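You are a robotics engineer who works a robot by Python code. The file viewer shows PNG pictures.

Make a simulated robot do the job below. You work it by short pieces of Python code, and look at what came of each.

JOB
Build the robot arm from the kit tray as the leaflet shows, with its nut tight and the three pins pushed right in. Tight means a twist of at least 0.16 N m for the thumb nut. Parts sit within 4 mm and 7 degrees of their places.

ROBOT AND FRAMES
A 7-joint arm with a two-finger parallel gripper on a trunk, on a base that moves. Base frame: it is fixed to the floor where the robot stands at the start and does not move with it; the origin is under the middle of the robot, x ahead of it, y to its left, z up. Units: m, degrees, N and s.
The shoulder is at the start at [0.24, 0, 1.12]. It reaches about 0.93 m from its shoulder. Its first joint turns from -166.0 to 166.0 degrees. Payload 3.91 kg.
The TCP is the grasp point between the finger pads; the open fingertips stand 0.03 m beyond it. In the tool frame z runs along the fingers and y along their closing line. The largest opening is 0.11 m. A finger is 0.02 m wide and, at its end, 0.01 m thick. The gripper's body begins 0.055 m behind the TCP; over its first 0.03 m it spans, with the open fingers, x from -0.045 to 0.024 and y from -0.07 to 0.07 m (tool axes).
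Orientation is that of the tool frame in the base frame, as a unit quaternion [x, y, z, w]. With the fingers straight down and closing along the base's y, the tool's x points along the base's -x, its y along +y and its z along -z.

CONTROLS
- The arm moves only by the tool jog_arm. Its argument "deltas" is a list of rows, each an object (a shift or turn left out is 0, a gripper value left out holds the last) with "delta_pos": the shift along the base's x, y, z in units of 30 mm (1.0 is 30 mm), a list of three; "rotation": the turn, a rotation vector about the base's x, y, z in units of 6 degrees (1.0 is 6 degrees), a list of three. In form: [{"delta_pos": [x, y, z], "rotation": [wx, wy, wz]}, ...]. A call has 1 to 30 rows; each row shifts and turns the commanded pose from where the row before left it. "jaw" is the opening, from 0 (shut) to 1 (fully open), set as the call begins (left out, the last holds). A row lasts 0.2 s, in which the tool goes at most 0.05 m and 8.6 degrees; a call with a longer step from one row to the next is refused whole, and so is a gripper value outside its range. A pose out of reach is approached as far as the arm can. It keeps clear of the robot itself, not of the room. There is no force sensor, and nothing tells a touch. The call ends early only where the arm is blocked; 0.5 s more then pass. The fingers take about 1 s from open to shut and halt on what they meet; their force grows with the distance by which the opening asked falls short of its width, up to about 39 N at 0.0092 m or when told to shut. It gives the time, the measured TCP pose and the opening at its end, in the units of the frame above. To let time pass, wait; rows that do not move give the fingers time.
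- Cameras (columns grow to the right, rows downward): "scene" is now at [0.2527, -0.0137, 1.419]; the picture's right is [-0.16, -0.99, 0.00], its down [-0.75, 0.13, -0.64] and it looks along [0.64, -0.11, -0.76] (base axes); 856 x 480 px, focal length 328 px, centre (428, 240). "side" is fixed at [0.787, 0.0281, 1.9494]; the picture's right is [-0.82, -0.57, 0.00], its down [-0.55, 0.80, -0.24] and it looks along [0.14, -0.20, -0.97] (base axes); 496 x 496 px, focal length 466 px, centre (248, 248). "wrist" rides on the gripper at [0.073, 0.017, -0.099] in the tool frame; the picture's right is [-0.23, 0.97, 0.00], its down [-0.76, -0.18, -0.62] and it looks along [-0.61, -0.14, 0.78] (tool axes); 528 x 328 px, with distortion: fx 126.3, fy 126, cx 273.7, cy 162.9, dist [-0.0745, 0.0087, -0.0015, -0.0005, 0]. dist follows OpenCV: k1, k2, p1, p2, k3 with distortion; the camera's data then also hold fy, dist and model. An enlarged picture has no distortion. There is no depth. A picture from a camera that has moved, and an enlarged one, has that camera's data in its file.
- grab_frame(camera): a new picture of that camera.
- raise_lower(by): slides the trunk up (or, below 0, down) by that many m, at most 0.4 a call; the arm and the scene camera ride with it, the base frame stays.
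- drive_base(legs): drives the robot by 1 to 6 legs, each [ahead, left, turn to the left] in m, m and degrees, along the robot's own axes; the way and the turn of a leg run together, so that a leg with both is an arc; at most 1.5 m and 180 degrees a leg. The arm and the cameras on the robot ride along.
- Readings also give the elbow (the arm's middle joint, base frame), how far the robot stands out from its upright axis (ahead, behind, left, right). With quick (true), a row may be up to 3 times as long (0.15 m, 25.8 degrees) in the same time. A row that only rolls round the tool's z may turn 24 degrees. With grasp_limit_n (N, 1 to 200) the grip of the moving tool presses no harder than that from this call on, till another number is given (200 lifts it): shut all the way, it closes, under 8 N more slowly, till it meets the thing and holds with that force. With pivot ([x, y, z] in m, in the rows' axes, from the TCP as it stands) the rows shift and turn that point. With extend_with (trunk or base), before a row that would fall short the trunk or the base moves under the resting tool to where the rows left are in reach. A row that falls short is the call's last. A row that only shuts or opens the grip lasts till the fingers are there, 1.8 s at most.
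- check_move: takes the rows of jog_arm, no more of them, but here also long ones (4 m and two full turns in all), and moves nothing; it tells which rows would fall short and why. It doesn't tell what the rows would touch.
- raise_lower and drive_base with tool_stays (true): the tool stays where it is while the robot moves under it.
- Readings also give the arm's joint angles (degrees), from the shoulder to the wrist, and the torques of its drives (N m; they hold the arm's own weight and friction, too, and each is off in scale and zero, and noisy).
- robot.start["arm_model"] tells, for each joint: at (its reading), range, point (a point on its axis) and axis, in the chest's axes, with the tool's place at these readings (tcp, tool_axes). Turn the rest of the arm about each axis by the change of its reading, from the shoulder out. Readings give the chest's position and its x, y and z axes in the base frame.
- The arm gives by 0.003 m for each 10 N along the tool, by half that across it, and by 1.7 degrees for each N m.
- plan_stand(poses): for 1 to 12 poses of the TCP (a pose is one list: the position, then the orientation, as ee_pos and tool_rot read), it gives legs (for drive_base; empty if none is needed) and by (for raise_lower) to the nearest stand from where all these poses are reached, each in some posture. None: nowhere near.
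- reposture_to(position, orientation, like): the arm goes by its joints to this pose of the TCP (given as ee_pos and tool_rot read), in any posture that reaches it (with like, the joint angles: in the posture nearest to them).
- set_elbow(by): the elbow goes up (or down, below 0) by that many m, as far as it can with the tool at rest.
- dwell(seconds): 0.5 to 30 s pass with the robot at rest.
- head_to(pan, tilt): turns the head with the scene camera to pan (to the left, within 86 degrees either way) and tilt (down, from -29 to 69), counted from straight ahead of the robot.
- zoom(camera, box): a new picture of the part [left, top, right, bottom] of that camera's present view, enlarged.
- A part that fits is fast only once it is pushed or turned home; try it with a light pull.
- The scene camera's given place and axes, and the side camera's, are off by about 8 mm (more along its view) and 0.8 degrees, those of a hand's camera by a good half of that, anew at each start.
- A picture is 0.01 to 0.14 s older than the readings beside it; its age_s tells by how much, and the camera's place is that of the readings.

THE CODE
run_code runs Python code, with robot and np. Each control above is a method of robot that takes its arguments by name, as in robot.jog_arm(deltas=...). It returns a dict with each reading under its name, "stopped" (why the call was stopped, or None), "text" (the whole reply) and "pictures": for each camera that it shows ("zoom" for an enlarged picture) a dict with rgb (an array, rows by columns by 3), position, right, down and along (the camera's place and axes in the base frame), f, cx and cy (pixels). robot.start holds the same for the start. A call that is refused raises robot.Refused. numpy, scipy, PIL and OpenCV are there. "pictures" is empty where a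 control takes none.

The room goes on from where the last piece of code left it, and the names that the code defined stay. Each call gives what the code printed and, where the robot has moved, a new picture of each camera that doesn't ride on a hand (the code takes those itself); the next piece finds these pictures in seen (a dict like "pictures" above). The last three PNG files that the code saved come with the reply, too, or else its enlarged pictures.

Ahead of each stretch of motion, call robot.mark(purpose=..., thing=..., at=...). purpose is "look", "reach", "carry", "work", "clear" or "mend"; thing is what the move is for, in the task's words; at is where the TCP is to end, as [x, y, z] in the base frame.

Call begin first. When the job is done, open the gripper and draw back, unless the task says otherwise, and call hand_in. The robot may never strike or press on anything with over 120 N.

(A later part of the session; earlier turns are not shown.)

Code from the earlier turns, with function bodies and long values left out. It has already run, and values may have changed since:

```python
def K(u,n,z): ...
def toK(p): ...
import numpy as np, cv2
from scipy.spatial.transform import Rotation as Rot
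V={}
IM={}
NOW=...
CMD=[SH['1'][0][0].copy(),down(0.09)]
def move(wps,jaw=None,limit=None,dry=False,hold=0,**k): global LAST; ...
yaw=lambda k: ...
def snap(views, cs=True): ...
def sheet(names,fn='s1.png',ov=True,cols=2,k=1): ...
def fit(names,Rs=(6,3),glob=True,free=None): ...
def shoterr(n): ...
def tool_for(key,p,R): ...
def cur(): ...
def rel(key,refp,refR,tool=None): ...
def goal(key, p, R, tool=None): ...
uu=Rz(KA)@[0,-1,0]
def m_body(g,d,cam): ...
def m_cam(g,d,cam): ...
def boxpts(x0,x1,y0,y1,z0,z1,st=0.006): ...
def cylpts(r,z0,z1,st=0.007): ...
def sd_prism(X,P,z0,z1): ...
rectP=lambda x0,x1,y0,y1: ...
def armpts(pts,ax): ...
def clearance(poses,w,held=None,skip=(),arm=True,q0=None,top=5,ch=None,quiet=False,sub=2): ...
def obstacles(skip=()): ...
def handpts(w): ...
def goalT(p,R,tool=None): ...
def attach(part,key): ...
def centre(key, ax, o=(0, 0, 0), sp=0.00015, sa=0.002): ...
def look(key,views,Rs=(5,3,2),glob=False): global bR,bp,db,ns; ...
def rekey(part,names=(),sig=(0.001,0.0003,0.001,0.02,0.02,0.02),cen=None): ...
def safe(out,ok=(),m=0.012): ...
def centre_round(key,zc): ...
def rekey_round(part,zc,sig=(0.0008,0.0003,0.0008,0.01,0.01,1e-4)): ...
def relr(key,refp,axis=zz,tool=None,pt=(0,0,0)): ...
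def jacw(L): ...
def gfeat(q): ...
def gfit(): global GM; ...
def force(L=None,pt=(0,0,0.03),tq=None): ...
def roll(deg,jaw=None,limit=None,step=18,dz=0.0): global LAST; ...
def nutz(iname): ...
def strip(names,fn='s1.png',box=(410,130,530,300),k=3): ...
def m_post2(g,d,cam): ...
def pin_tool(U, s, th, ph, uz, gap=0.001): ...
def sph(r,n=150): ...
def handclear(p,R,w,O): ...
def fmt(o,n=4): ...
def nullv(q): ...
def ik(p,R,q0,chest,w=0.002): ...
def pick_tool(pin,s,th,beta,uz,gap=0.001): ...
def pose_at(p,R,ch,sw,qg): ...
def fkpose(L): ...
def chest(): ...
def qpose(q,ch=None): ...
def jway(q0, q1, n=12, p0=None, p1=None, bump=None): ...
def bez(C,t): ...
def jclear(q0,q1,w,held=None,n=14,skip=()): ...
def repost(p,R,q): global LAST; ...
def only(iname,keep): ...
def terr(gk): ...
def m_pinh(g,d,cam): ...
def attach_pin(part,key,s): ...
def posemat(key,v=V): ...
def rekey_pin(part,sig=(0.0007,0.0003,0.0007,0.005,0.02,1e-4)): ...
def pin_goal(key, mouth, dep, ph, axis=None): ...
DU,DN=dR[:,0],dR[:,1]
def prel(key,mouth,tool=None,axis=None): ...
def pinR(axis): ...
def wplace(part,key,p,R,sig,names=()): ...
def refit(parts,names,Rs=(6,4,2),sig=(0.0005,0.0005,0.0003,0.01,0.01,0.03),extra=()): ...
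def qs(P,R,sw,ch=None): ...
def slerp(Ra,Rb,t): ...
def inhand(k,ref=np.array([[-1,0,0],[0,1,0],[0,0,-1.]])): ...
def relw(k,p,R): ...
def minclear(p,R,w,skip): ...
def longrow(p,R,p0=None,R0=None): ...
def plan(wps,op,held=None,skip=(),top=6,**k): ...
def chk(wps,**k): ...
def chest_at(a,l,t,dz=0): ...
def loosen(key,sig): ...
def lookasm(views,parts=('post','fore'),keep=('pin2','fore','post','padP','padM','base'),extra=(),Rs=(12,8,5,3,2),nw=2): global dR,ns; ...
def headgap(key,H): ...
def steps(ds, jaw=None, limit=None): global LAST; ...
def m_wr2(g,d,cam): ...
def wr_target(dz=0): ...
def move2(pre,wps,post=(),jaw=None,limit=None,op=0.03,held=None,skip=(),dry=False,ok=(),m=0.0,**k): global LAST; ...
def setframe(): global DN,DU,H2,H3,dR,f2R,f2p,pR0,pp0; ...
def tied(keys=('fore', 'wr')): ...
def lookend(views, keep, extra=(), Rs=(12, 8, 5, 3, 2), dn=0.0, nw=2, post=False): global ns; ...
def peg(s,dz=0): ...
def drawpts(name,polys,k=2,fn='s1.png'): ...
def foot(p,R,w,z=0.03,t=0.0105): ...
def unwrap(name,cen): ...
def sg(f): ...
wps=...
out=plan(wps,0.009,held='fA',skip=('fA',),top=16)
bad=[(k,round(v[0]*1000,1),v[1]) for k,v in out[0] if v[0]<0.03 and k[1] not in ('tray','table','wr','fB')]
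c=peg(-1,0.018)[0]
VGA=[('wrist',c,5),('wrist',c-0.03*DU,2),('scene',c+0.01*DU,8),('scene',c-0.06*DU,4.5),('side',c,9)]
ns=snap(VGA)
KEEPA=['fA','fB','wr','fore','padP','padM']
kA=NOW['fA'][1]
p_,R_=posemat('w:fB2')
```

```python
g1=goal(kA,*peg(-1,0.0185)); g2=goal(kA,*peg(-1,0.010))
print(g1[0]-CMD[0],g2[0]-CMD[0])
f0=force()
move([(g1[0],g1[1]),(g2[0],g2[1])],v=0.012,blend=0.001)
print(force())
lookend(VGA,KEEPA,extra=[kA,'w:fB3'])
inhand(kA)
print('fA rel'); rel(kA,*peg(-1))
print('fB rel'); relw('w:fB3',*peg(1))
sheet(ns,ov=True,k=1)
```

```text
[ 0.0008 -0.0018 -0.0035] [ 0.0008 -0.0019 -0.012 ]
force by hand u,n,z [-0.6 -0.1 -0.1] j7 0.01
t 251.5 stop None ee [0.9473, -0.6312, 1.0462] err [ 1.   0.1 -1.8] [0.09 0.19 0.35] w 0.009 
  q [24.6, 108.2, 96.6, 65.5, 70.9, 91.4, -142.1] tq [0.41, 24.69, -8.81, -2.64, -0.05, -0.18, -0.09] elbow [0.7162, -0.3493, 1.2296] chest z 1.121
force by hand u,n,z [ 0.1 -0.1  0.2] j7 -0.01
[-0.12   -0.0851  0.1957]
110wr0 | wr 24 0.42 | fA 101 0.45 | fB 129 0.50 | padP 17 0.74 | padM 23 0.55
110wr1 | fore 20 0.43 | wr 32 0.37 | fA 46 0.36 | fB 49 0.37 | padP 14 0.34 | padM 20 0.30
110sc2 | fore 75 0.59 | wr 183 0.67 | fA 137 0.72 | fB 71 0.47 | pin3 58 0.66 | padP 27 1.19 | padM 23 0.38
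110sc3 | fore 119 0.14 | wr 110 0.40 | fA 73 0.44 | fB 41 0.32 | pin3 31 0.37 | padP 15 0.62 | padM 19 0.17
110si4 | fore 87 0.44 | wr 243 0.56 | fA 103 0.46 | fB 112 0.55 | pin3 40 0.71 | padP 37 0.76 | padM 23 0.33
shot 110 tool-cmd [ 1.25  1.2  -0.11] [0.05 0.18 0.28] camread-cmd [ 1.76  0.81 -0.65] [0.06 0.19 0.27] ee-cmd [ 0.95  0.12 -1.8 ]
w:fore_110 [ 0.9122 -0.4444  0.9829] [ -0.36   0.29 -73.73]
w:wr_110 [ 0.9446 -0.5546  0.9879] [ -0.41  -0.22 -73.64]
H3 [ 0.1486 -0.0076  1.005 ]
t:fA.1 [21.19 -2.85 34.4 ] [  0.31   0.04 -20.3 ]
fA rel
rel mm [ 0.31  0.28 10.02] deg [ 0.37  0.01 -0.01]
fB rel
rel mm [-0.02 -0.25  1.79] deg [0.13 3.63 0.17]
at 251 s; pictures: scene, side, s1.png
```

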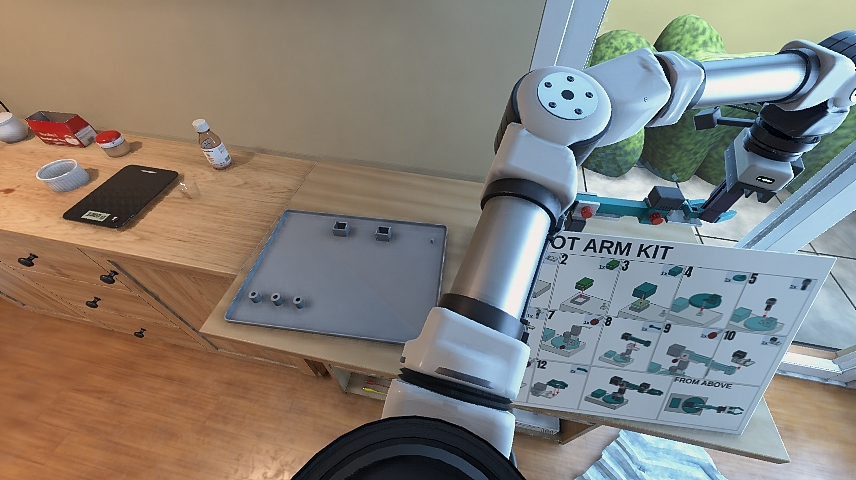

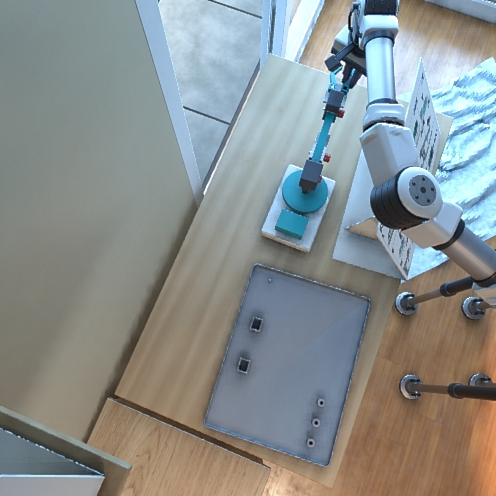

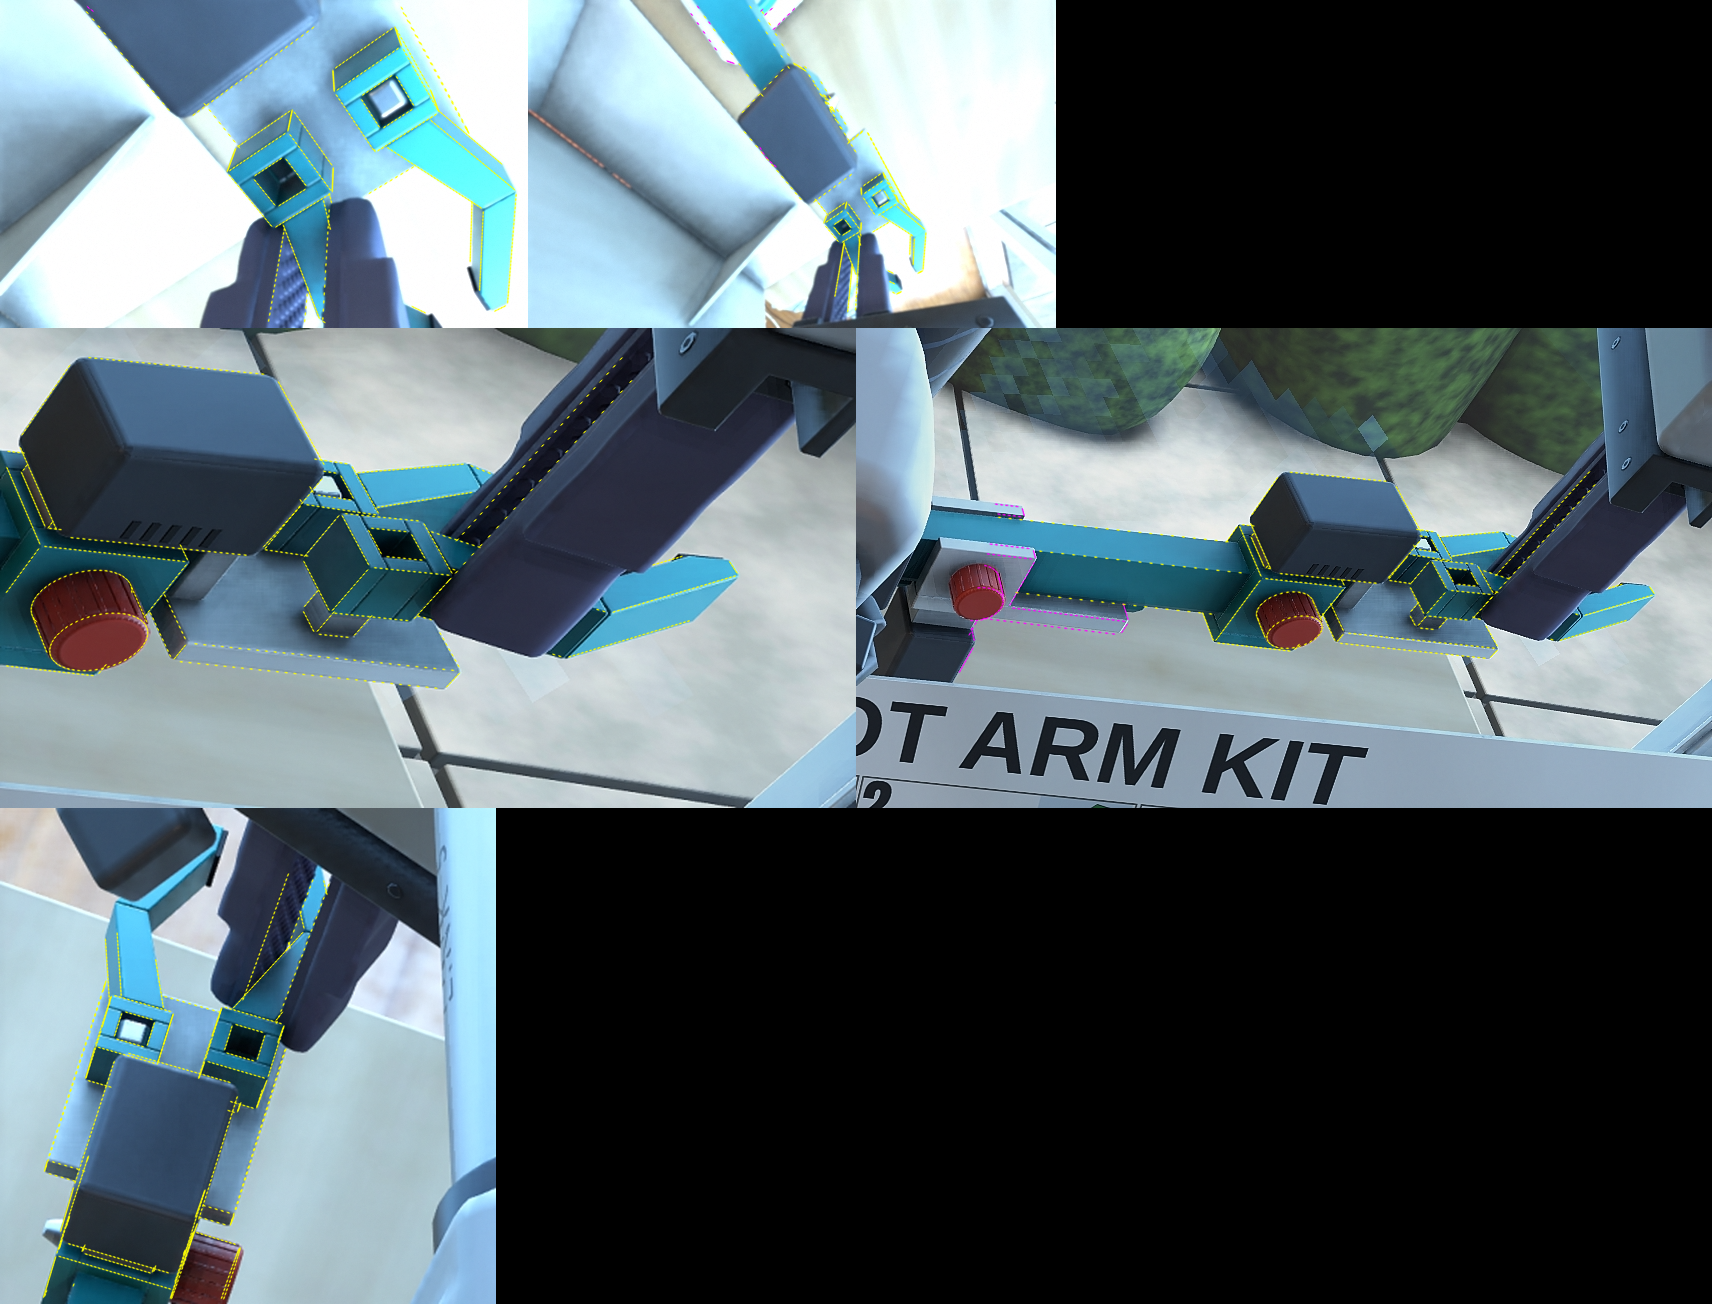

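```python
g2=goal(kA,*peg(-1,0.0008))
d=g2[0]-CMD[0]; print(d)
move([(g2[0],CMD[1])],v=0.016)
print(force())
lookend(VGA,KEEPA,extra=[kA,'w:fB3'])
inhand(kA)
print('fA rel'); rel(kA,*peg(-1))
print('fB rel'); relw('w:fB3',*peg(1))
sheet(ns,ov=True,k=1)
for k in ['base','disc','post','fore','wr','nut']:
    key=NOW[k][1]; print(k,key,toK(posemat(key)[0]),round(yaw(key),2))
print('peg0',toK(peg(0)[0]), np.degrees(np.arctan2(uu[1],uu[0])))
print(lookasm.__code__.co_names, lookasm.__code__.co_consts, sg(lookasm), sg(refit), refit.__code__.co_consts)
```

```text
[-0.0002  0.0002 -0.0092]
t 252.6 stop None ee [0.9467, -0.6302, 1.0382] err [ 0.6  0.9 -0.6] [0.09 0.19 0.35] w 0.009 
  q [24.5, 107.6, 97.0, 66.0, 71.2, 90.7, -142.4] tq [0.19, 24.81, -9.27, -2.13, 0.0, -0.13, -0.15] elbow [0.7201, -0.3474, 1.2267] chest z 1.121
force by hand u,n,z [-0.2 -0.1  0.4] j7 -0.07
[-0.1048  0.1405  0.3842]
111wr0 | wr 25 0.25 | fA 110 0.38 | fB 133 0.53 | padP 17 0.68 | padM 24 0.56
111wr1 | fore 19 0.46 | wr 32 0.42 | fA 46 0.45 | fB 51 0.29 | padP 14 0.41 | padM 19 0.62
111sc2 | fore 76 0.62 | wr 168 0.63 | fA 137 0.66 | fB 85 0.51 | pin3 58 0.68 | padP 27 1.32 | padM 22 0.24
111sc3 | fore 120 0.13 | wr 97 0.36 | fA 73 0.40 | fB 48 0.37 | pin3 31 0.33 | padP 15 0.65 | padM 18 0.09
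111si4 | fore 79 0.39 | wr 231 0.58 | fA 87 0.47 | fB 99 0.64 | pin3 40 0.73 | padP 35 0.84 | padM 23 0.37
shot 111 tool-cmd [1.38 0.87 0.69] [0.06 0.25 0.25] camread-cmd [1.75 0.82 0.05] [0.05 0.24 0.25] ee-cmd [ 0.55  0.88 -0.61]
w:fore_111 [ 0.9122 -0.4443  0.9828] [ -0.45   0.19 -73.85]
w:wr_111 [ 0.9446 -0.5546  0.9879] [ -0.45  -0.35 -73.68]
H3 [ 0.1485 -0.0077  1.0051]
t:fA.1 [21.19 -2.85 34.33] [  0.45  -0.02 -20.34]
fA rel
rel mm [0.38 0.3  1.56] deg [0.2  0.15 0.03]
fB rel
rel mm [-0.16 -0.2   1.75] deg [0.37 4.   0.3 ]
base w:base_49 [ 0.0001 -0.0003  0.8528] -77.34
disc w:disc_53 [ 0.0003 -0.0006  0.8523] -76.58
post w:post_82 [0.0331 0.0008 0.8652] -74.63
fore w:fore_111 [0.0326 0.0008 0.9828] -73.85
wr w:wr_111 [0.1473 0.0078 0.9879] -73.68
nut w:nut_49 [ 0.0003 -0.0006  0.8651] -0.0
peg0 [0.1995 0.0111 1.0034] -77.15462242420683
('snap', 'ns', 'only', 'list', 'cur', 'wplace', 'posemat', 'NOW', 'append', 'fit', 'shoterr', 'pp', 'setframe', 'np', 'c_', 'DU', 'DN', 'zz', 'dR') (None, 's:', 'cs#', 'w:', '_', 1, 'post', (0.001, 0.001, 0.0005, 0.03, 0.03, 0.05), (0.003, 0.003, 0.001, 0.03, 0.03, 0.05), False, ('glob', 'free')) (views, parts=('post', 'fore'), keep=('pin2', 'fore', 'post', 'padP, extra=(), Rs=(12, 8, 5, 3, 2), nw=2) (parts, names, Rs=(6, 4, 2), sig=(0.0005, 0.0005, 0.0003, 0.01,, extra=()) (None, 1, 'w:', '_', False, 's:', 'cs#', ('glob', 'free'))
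at 253 s; pictures: scene, side, s1.png
```

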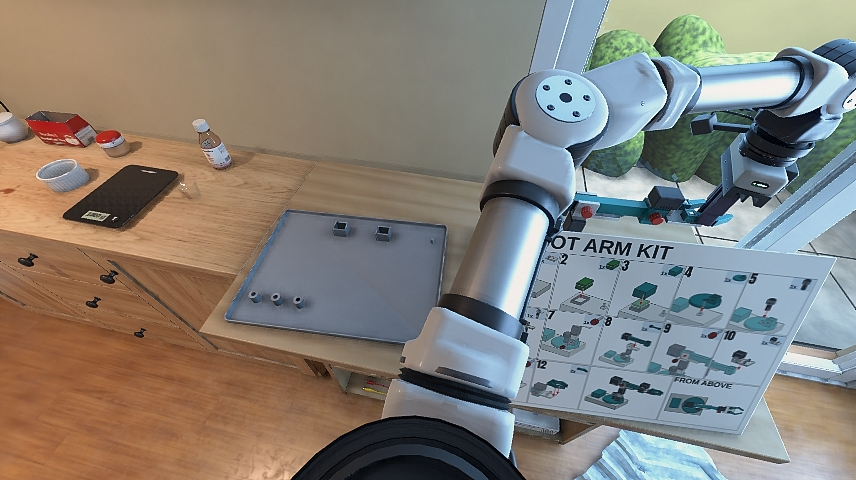

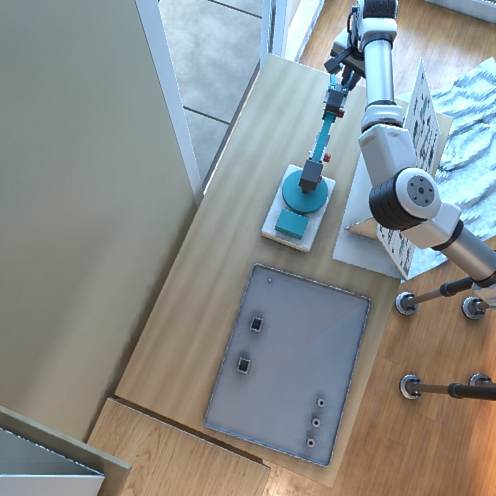

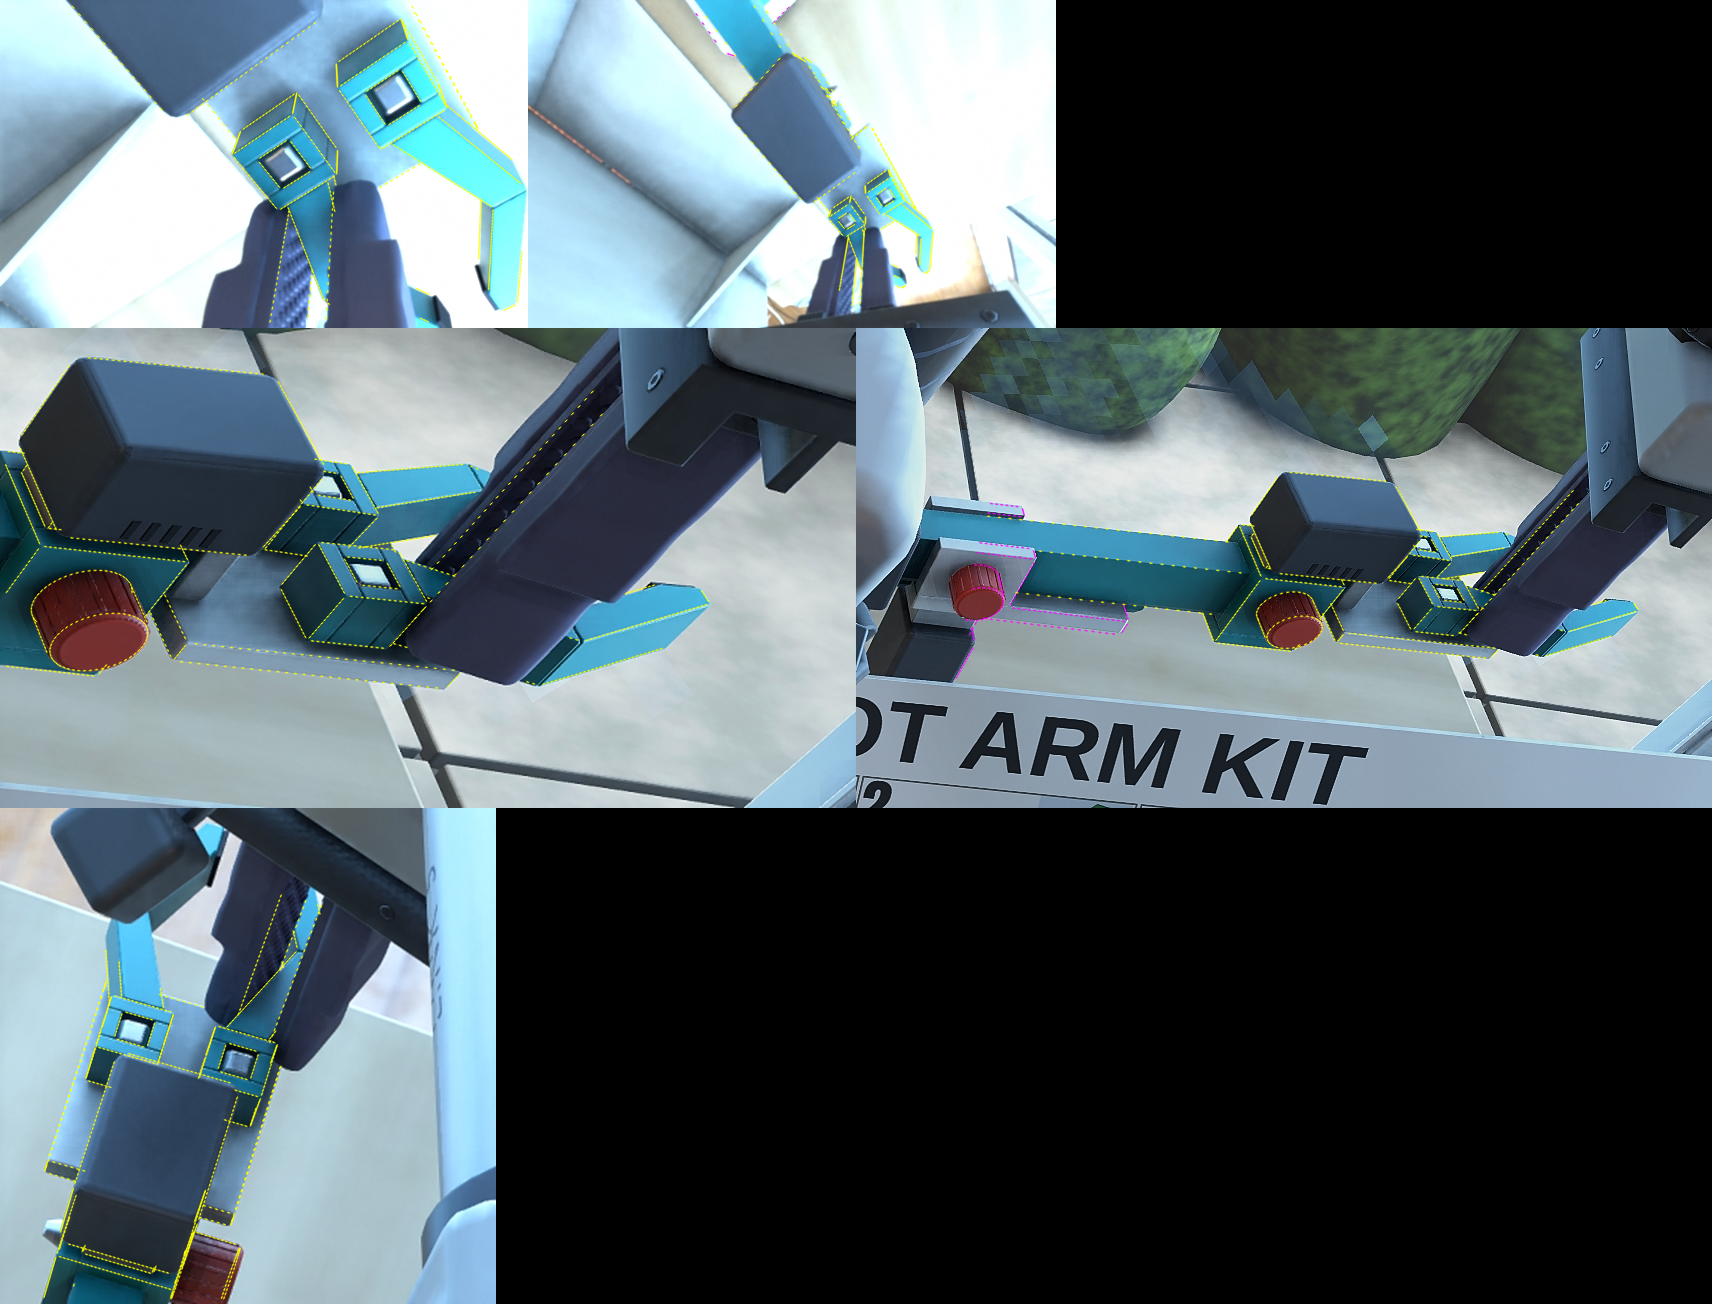

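```python
VBASE=[('side',K(-0.02,0,0.87),4),('side',K(0.01,-0.005,0.89),8),('side',H2+0.012*DN,10),('side',H3+0.012*DN,10)]
ns=snap(VBASE); nb0=list(ns)
sheet(ns,ov=False,k=1,fn='s1.png'); sheet(ns,ov=True,k=1,fn='s2.png')
print(IM[ns[0]].keys())
```

```text
dict_keys(['rgb', 'f', 'cx', 'cy', 'p', 'R', 'cam', 'shot', 'tool', 'cs', 'parts', 'sig'])
at 253 s; pictures: s1.png, s2.png
```

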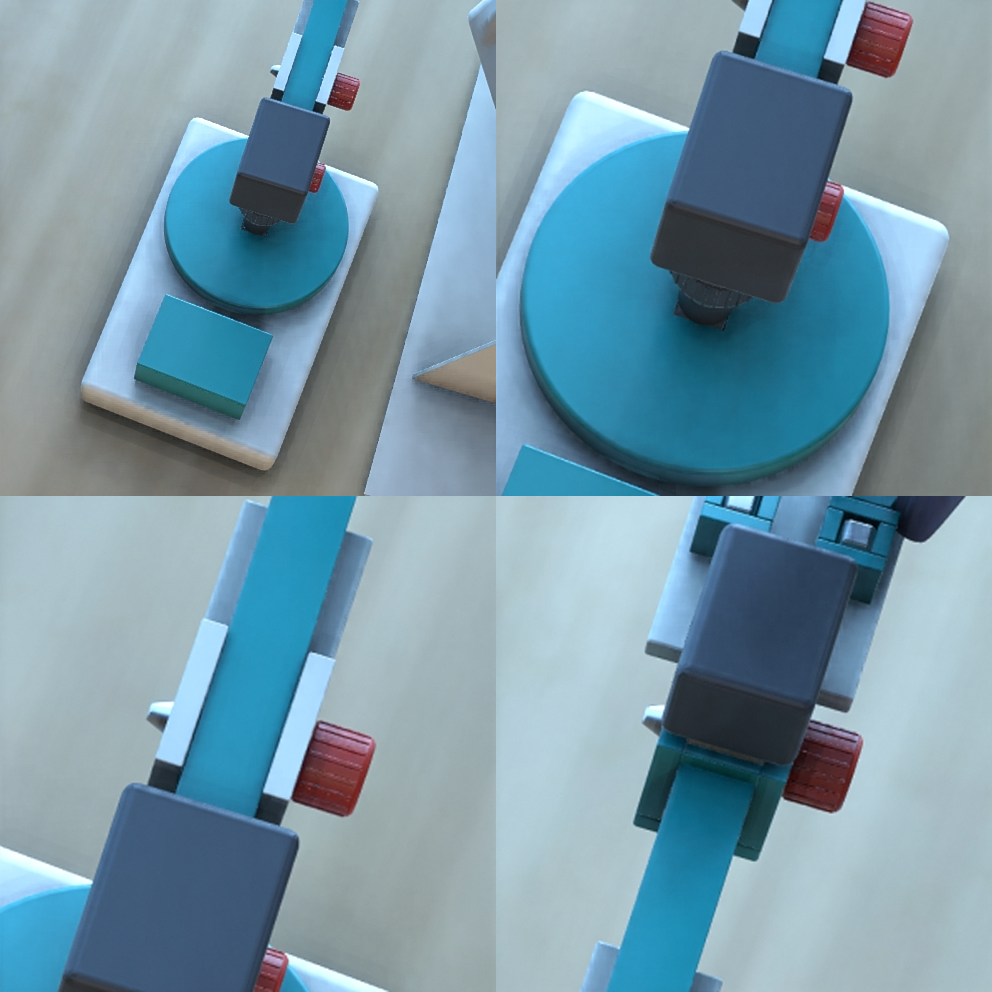

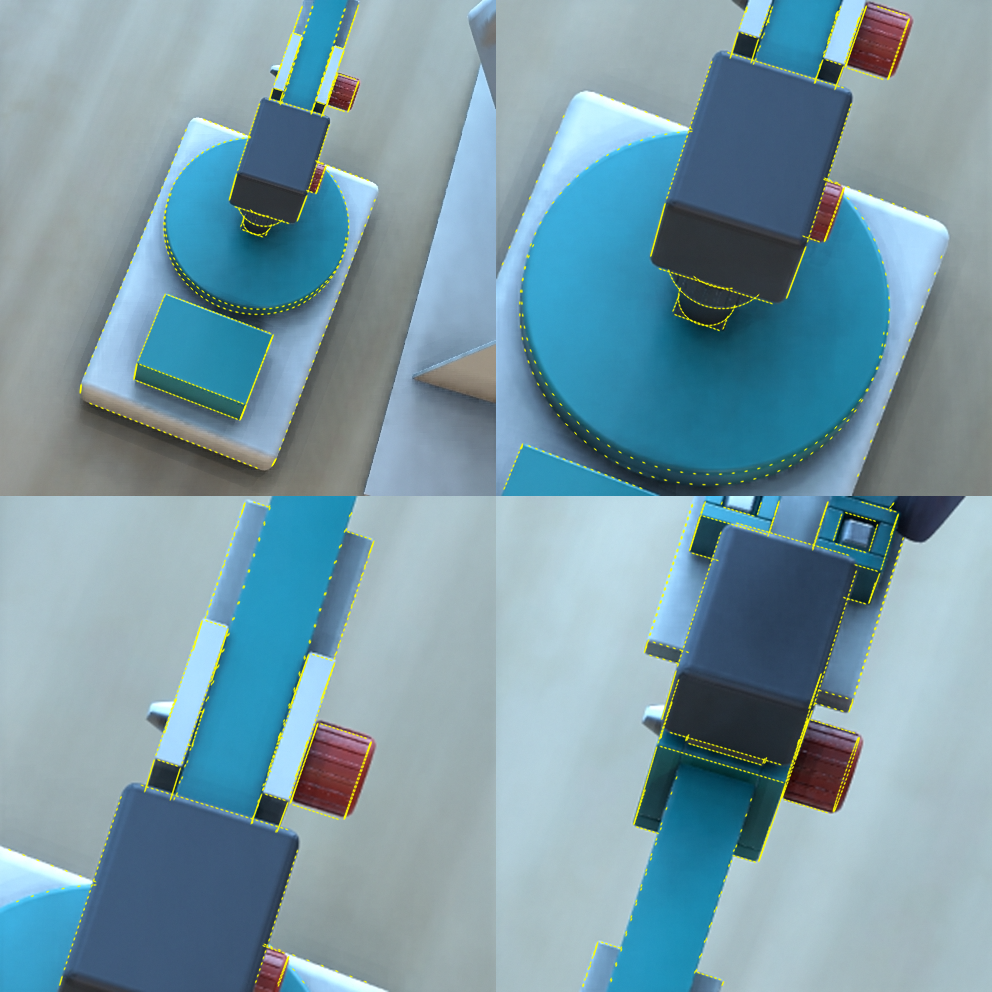

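```python
ST=K(0.0002,-0.0004,0.0)
def swung(p,R,a,dz=0.0):
    Q=Rot.from_euler('z',a,degrees=True).as_matrix()
    return (ST+Q@(p-ST)+np.array([0,0,dz]), Q@R)
S0=(CMD[0].copy(),CMD[1].copy())
robot.mark(purpose='mend',thing='kit arm, eased straight along its base by the front finger',at=[float(x) for x in swung(*S0,-3.4)[0]])
move([swung(*S0,-2.0)],v=0.008)
force()
def lookall(dn=0.0):
    global nE,nB
    lookend(VGA,KEEPA,extra=[kA],dn=dn)
    nE=list(ns)
    print('fA rel'); rel(kA,*peg(-1)); inhand(kA)
    print('peg0',toK(peg(0)[0]))
    nB=snap(VBASE)
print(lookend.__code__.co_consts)
nB=snap(VBASE); sheet(nB,ov=True,k=1,fn='s2.png')
```

```text
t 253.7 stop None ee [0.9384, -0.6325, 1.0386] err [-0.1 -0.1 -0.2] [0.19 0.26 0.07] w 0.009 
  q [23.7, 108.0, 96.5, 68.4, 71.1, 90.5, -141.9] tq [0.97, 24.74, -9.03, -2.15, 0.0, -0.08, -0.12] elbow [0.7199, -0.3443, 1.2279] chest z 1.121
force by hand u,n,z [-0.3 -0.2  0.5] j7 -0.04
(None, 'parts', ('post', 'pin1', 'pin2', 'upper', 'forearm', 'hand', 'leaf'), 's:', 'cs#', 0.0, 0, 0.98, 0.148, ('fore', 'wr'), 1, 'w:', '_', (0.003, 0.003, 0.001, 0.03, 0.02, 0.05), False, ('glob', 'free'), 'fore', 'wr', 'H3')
at 254 s; pictures: scene, side, s2.png
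```

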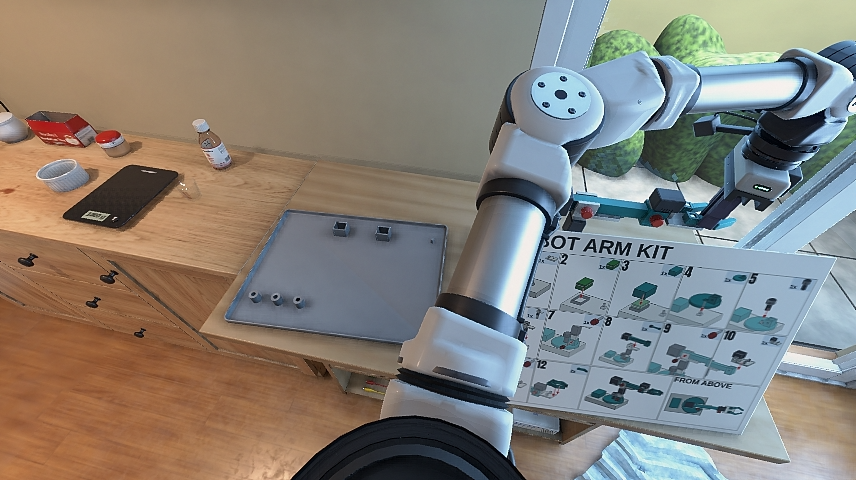

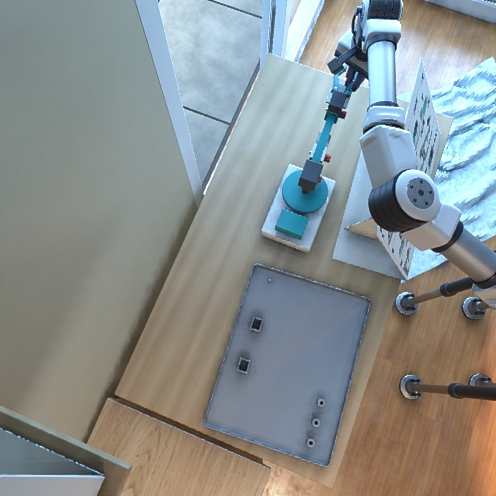

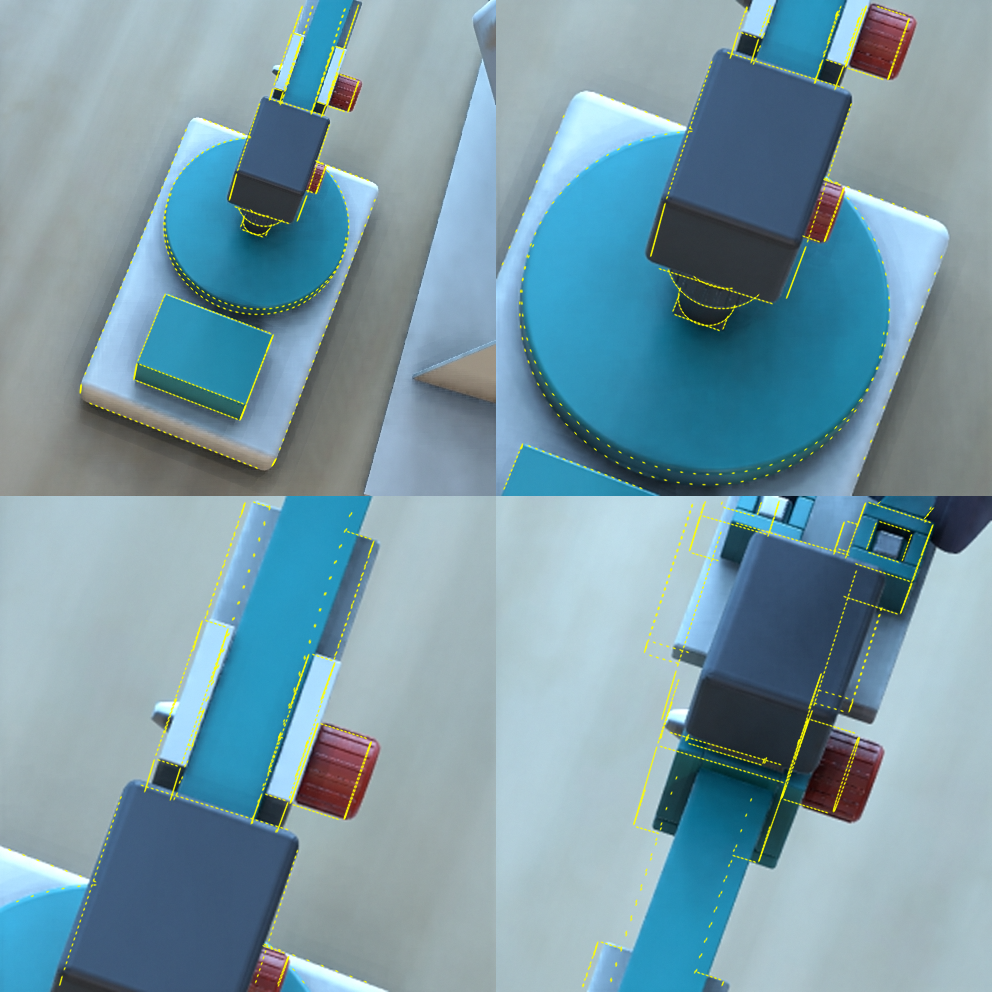

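```python
def swingmodel(a,parts=('post','fore','wr','fB','pin1','pin2','pin3')):
    for k in parts:
        key=NOW[k][1]; p,R=posemat(key); p2,R2=swung(p,R,a)
        wplace(k,'w:%s_s%d'%(k,len(V)),p2,R2,(0.002,0.002,0.001,0.03,0.03,0.05))
def lookfull(extra=(),parts=('post','fore','wr','fB'),views=None,Rs=(10,6,4,2)):
    global ns,nE,nB
    for k in parts:
        p,R=posemat(NOW[k][1]); wplace(k,'w:%s_s%d'%(k,len(V)),p,R,(0.002,0.002,0.0007,0.03,0.03,0.05))
    ns=snap(views or (VGA+VBASE[1:]))
    for n in ns: only(n,['fA','fB','wr','fore','post','padP','padM','base'] if 'wr' not in n[3:5] else KEEPA)
    fit(ns,Rs=Rs,glob=False,free=['s:'+cur(),'cs#'+cur()]+[NOW[k][1] for k in parts]+list(extra))
    shoterr(cur())
    for k in parts:
        key=NOW[k][1]; p,R=posemat(key)
        print(k,(toK(p)*1000).round(1),np.degrees(Rot.from_matrix(R).as_euler('xyz')).round(2))
    print('peg0',(toK(peg(0)[0])*1000).round(1))
    print('fB rel',end=' '); relw(NOW['fB'][1],*peg(1))
swingmodel(-2.0)
lookfull(extra=[kA])
print('fA rel'); rel(kA,*peg(-1)); inhand(kA)
sheet(ns,ov=True,k=1,cols=3)
```

```text
114wr0 | wr 33 0.33 | fA 101 0.41 | fB 127 0.43 | padP 16 0.78 | padM 22 0.55
114wr1 | fore 22 0.50 | wr 33 0.35 | fA 45 0.35 | fB 51 0.31 | padP 13 0.35 | padM 17 0.33
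114sc2 | fore 79 0.56 | wr 165 0.57 | fA 139 0.62 | fB 85 0.48 | padP 27 1.00 | padM 22 0.47
114sc3 | post 85 0.41 | fore 121 0.22 | wr 99 0.36 | fA 76 0.40 | fB 48 0.34 | padP 15 0.49 | padM 18 0.25
114si4 | fore 74 0.56 | wr 229 0.54 | fA 99 0.42 | fB 95 0.59 | padP 34 0.69 | padM 23 0.46
114si5 | base 42 0.58 | post 61 0.33 | fore 134 0.36
114si6 | base 14 0.55 | post 253 0.47 | fore 147 0.49
114si7 | post 19 0.37 | fore 175 0.78 | wr 220 0.58 | fA 92 0.38 | fB 48 0.65
shot 114 tool-cmd [0.41 0.31 1.53] [0.14 0.18 0.15] camread-cmd [0.71 0.44 1.07] [0.15 0.19 0.14] ee-cmd [-0.11 -0.08 -0.21]
post [ 32.4  -0.2 865.6] [ -0.07   0.39 -74.98]
fore [ 32.8  -0.1 982.8] [  0.04   0.37 -75.89]
wr [147.9   2.5 987.5] [  0.05  -0.32 -75.82]
fB [ 199.6   17.4 1004.8] [  0.32   3.84 -75.76]
peg0 [ 200.1    3.7 1003. ]
fB rel rel mm [-0.23 -0.25  1.8 ] deg [0.27 4.16 0.04]
fA rel
rel mm [ 0.34 -0.27  2.92] deg [-0.24  0.16  0.03]
t:fA.1 [21.16 -2.85 34.42] [  0.47  -0.02 -20.3 ]
at 254 s; pictures: s1.png
```

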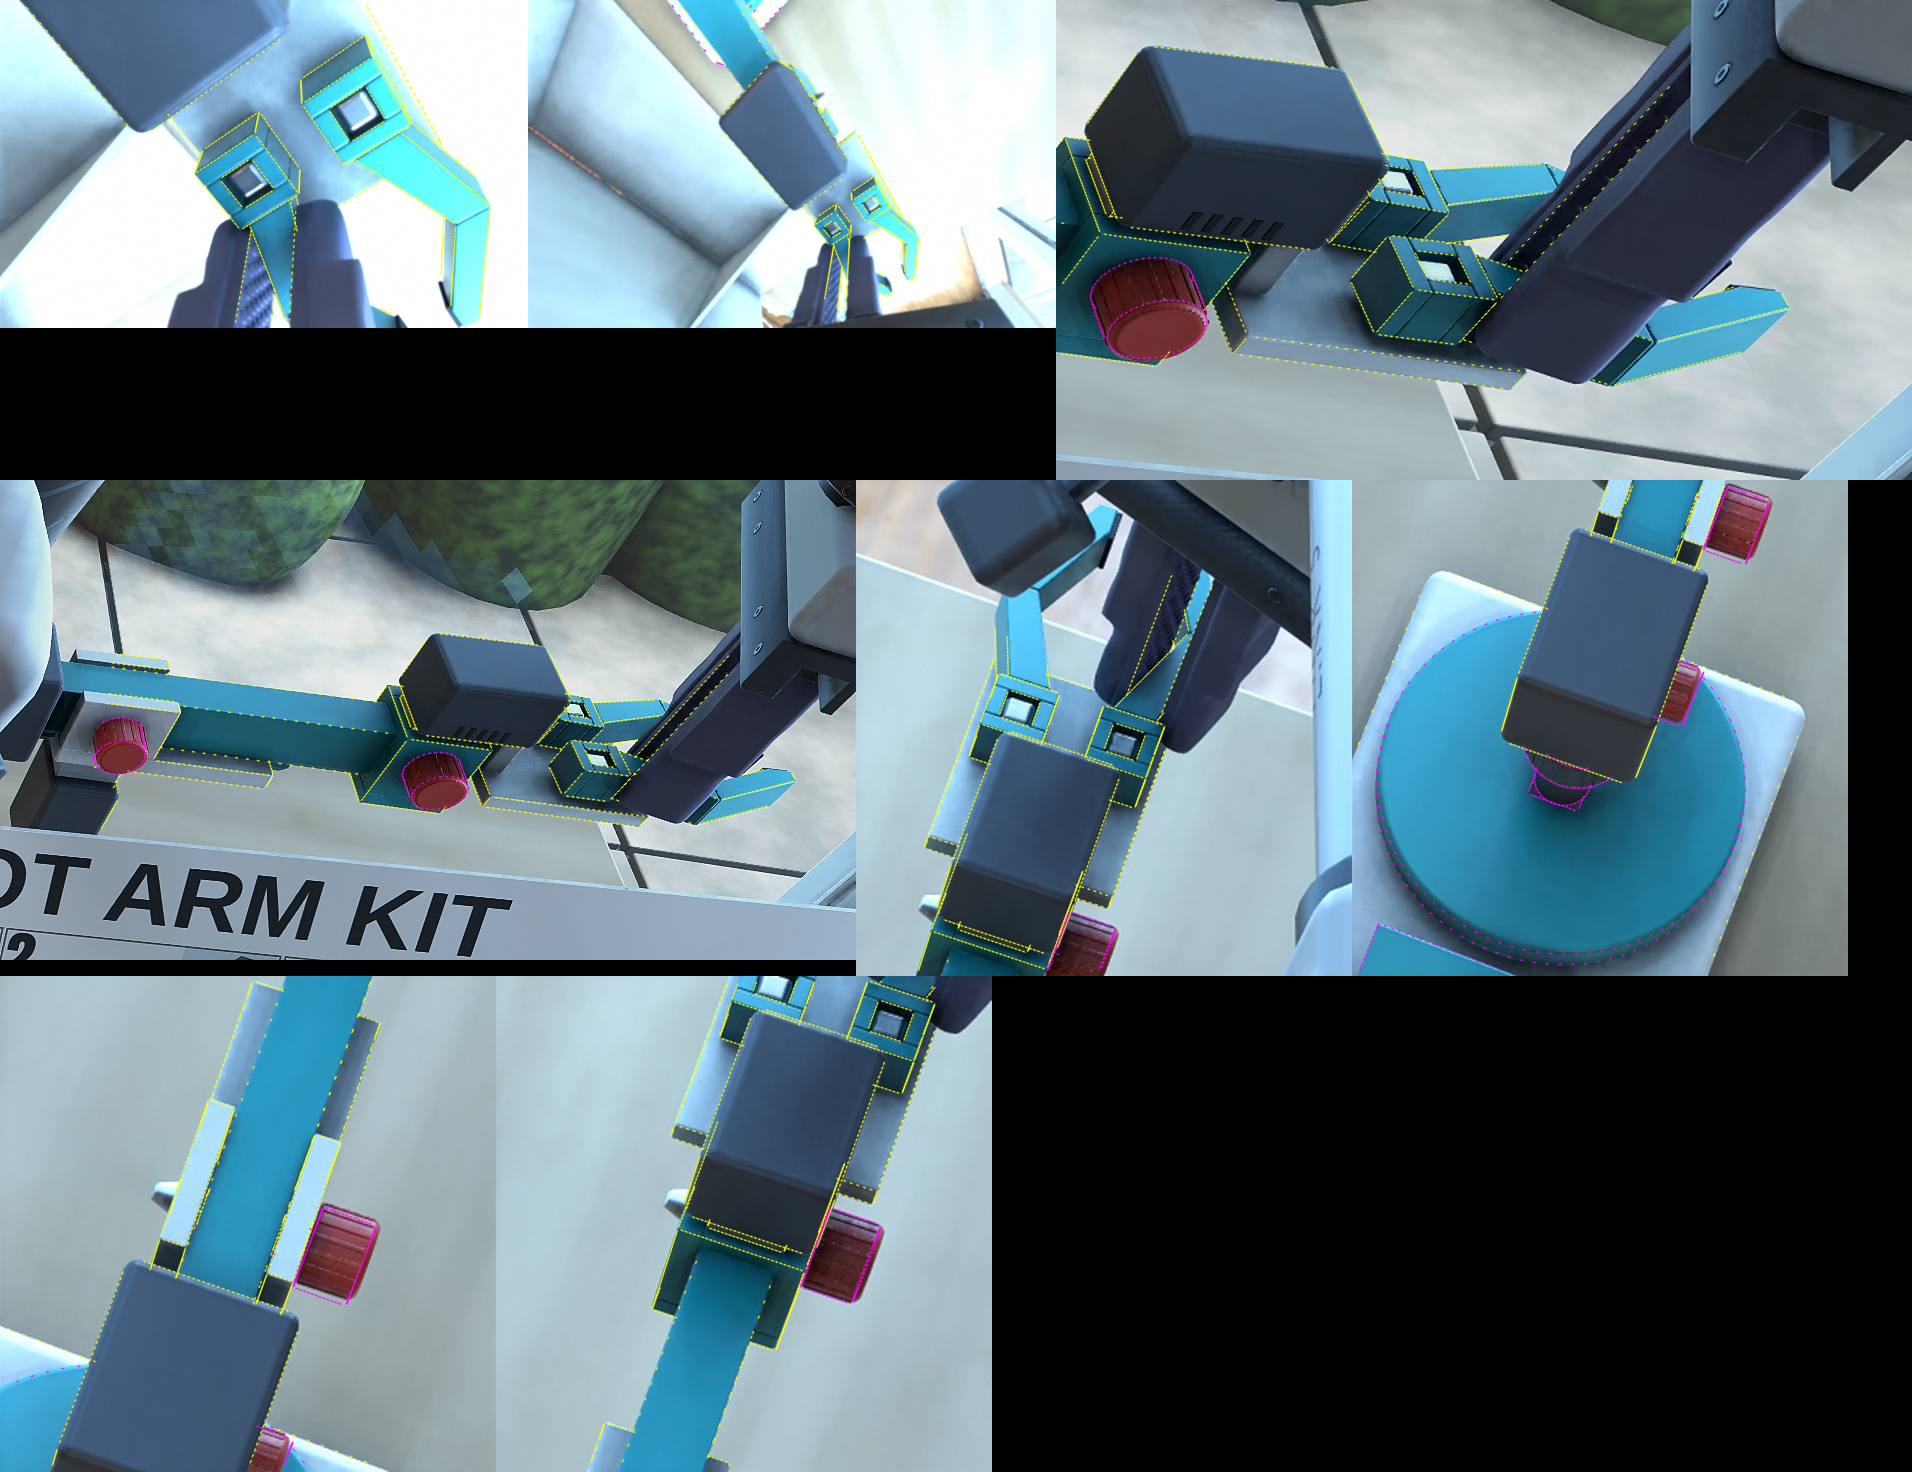

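```python
S1=(CMD[0].copy(),CMD[1].copy())
end=swung(*S1,-1.4,dz=-0.0024)
robot.mark(purpose='carry',thing='front finger of the kit',at=[float(x) for x in end[0]])
move([swung(*S1,-1.4,dz=-0.0008),end],v=0.007,blend=0.0005)
force()
swingmodel(-1.4)
lookfull(extra=[kA])
print('fA rel'); rel(kA,*peg(-1)); inhand(kA)
nB=snap(VBASE); sheet(nB,ov=True,k=1,fn='s2.png'); sheet(nB,ov=False,k=1,fn='s1.png')
```

```text
t 254.5 stop None ee [0.9327, -0.6358, 1.0349] err [-0.4 -2.6 -1.5] [0.18 0.09 0.26] w 0.009 
  q [23.3, 108.0, 96.4, 70.1, 71.3, 90.0, -141.8] tq [1.43, 23.03, -8.6, -2.81, 0.01, -0.1, -0.04] elbow [0.7202, -0.345, 1.2269] chest z 1.121
force by hand u,n,z [-0.1 -0.1 -1.4] j7 0.04
115wr0 | wr 24 1.20 | fA 94 0.44 | fB 131 0.56 | padP 15 0.84 | padM 20 0.43
115wr1 | fore 18 0.47 | wr 33 0.66 | fA 39 0.45 | fB 49 0.34 | padP 14 0.30 | padM 22 0.72
115sc2 | fore 81 0.44 | wr 155 0.94 | fA 139 0.68 | fB 71 0.97 | padP 27 0.86 | padM 22 0.50
115sc3 | post 94 0.41 | fore 124 0.31 | wr 90 0.62 | fA 76 0.39 | fB 49 0.77 | padP 15 0.42 | padM 17 0.22
115si4 | fore 84 0.46 | wr 211 0.51 | fA 91 0.47 | fB 83 0.71 | padP 36 0.50 | padM 22 0.48
115si5 | base 42 0.56 | post 69 0.40 | fore 127 0.62
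115si6 | base 14 0.29 | post 274 0.43 | fore 148 0.67
115si7 | post 18 0.31 | fore 186 0.71 | wr 211 0.54 | fA 83 0.40 | fB 56 0.83 | padM 6 0.48
shot 115 tool-cmd [-0.14 -0.44  0.99] [0.19 0.02 0.25] camread-cmd [-0.19 -0.91  0.4 ] [0.17 0.03 0.22] ee-cmd [-0.44 -2.59 -1.51]
post [ 32.5  -1.1 866. ] [ -0.02   0.74 -76.38]
fore [ 33.7  -0.9 982.4] [  0.39   0.25 -77.44]
wr [148.7  -1.7 987. ] [  0.19  -0.86 -77.38]
fB [ 200.2   12.1 1004.8] [  1.1    5.11 -77.14]
peg0 [ 200.9   -1.9 1003. ]
fB rel rel mm [-0.71 -0.01  1.76] deg [0.9  5.98 0.18]
fA rel
rel mm [ 0.3  -0.27 -0.02] deg [-0.1   0.69  0.46]
t:fA.1 [21.08 -2.88 34.46] [  0.35  -0.04 -20.47]
at 255 s; pictures: scene, side, s2.png, s1.png
```

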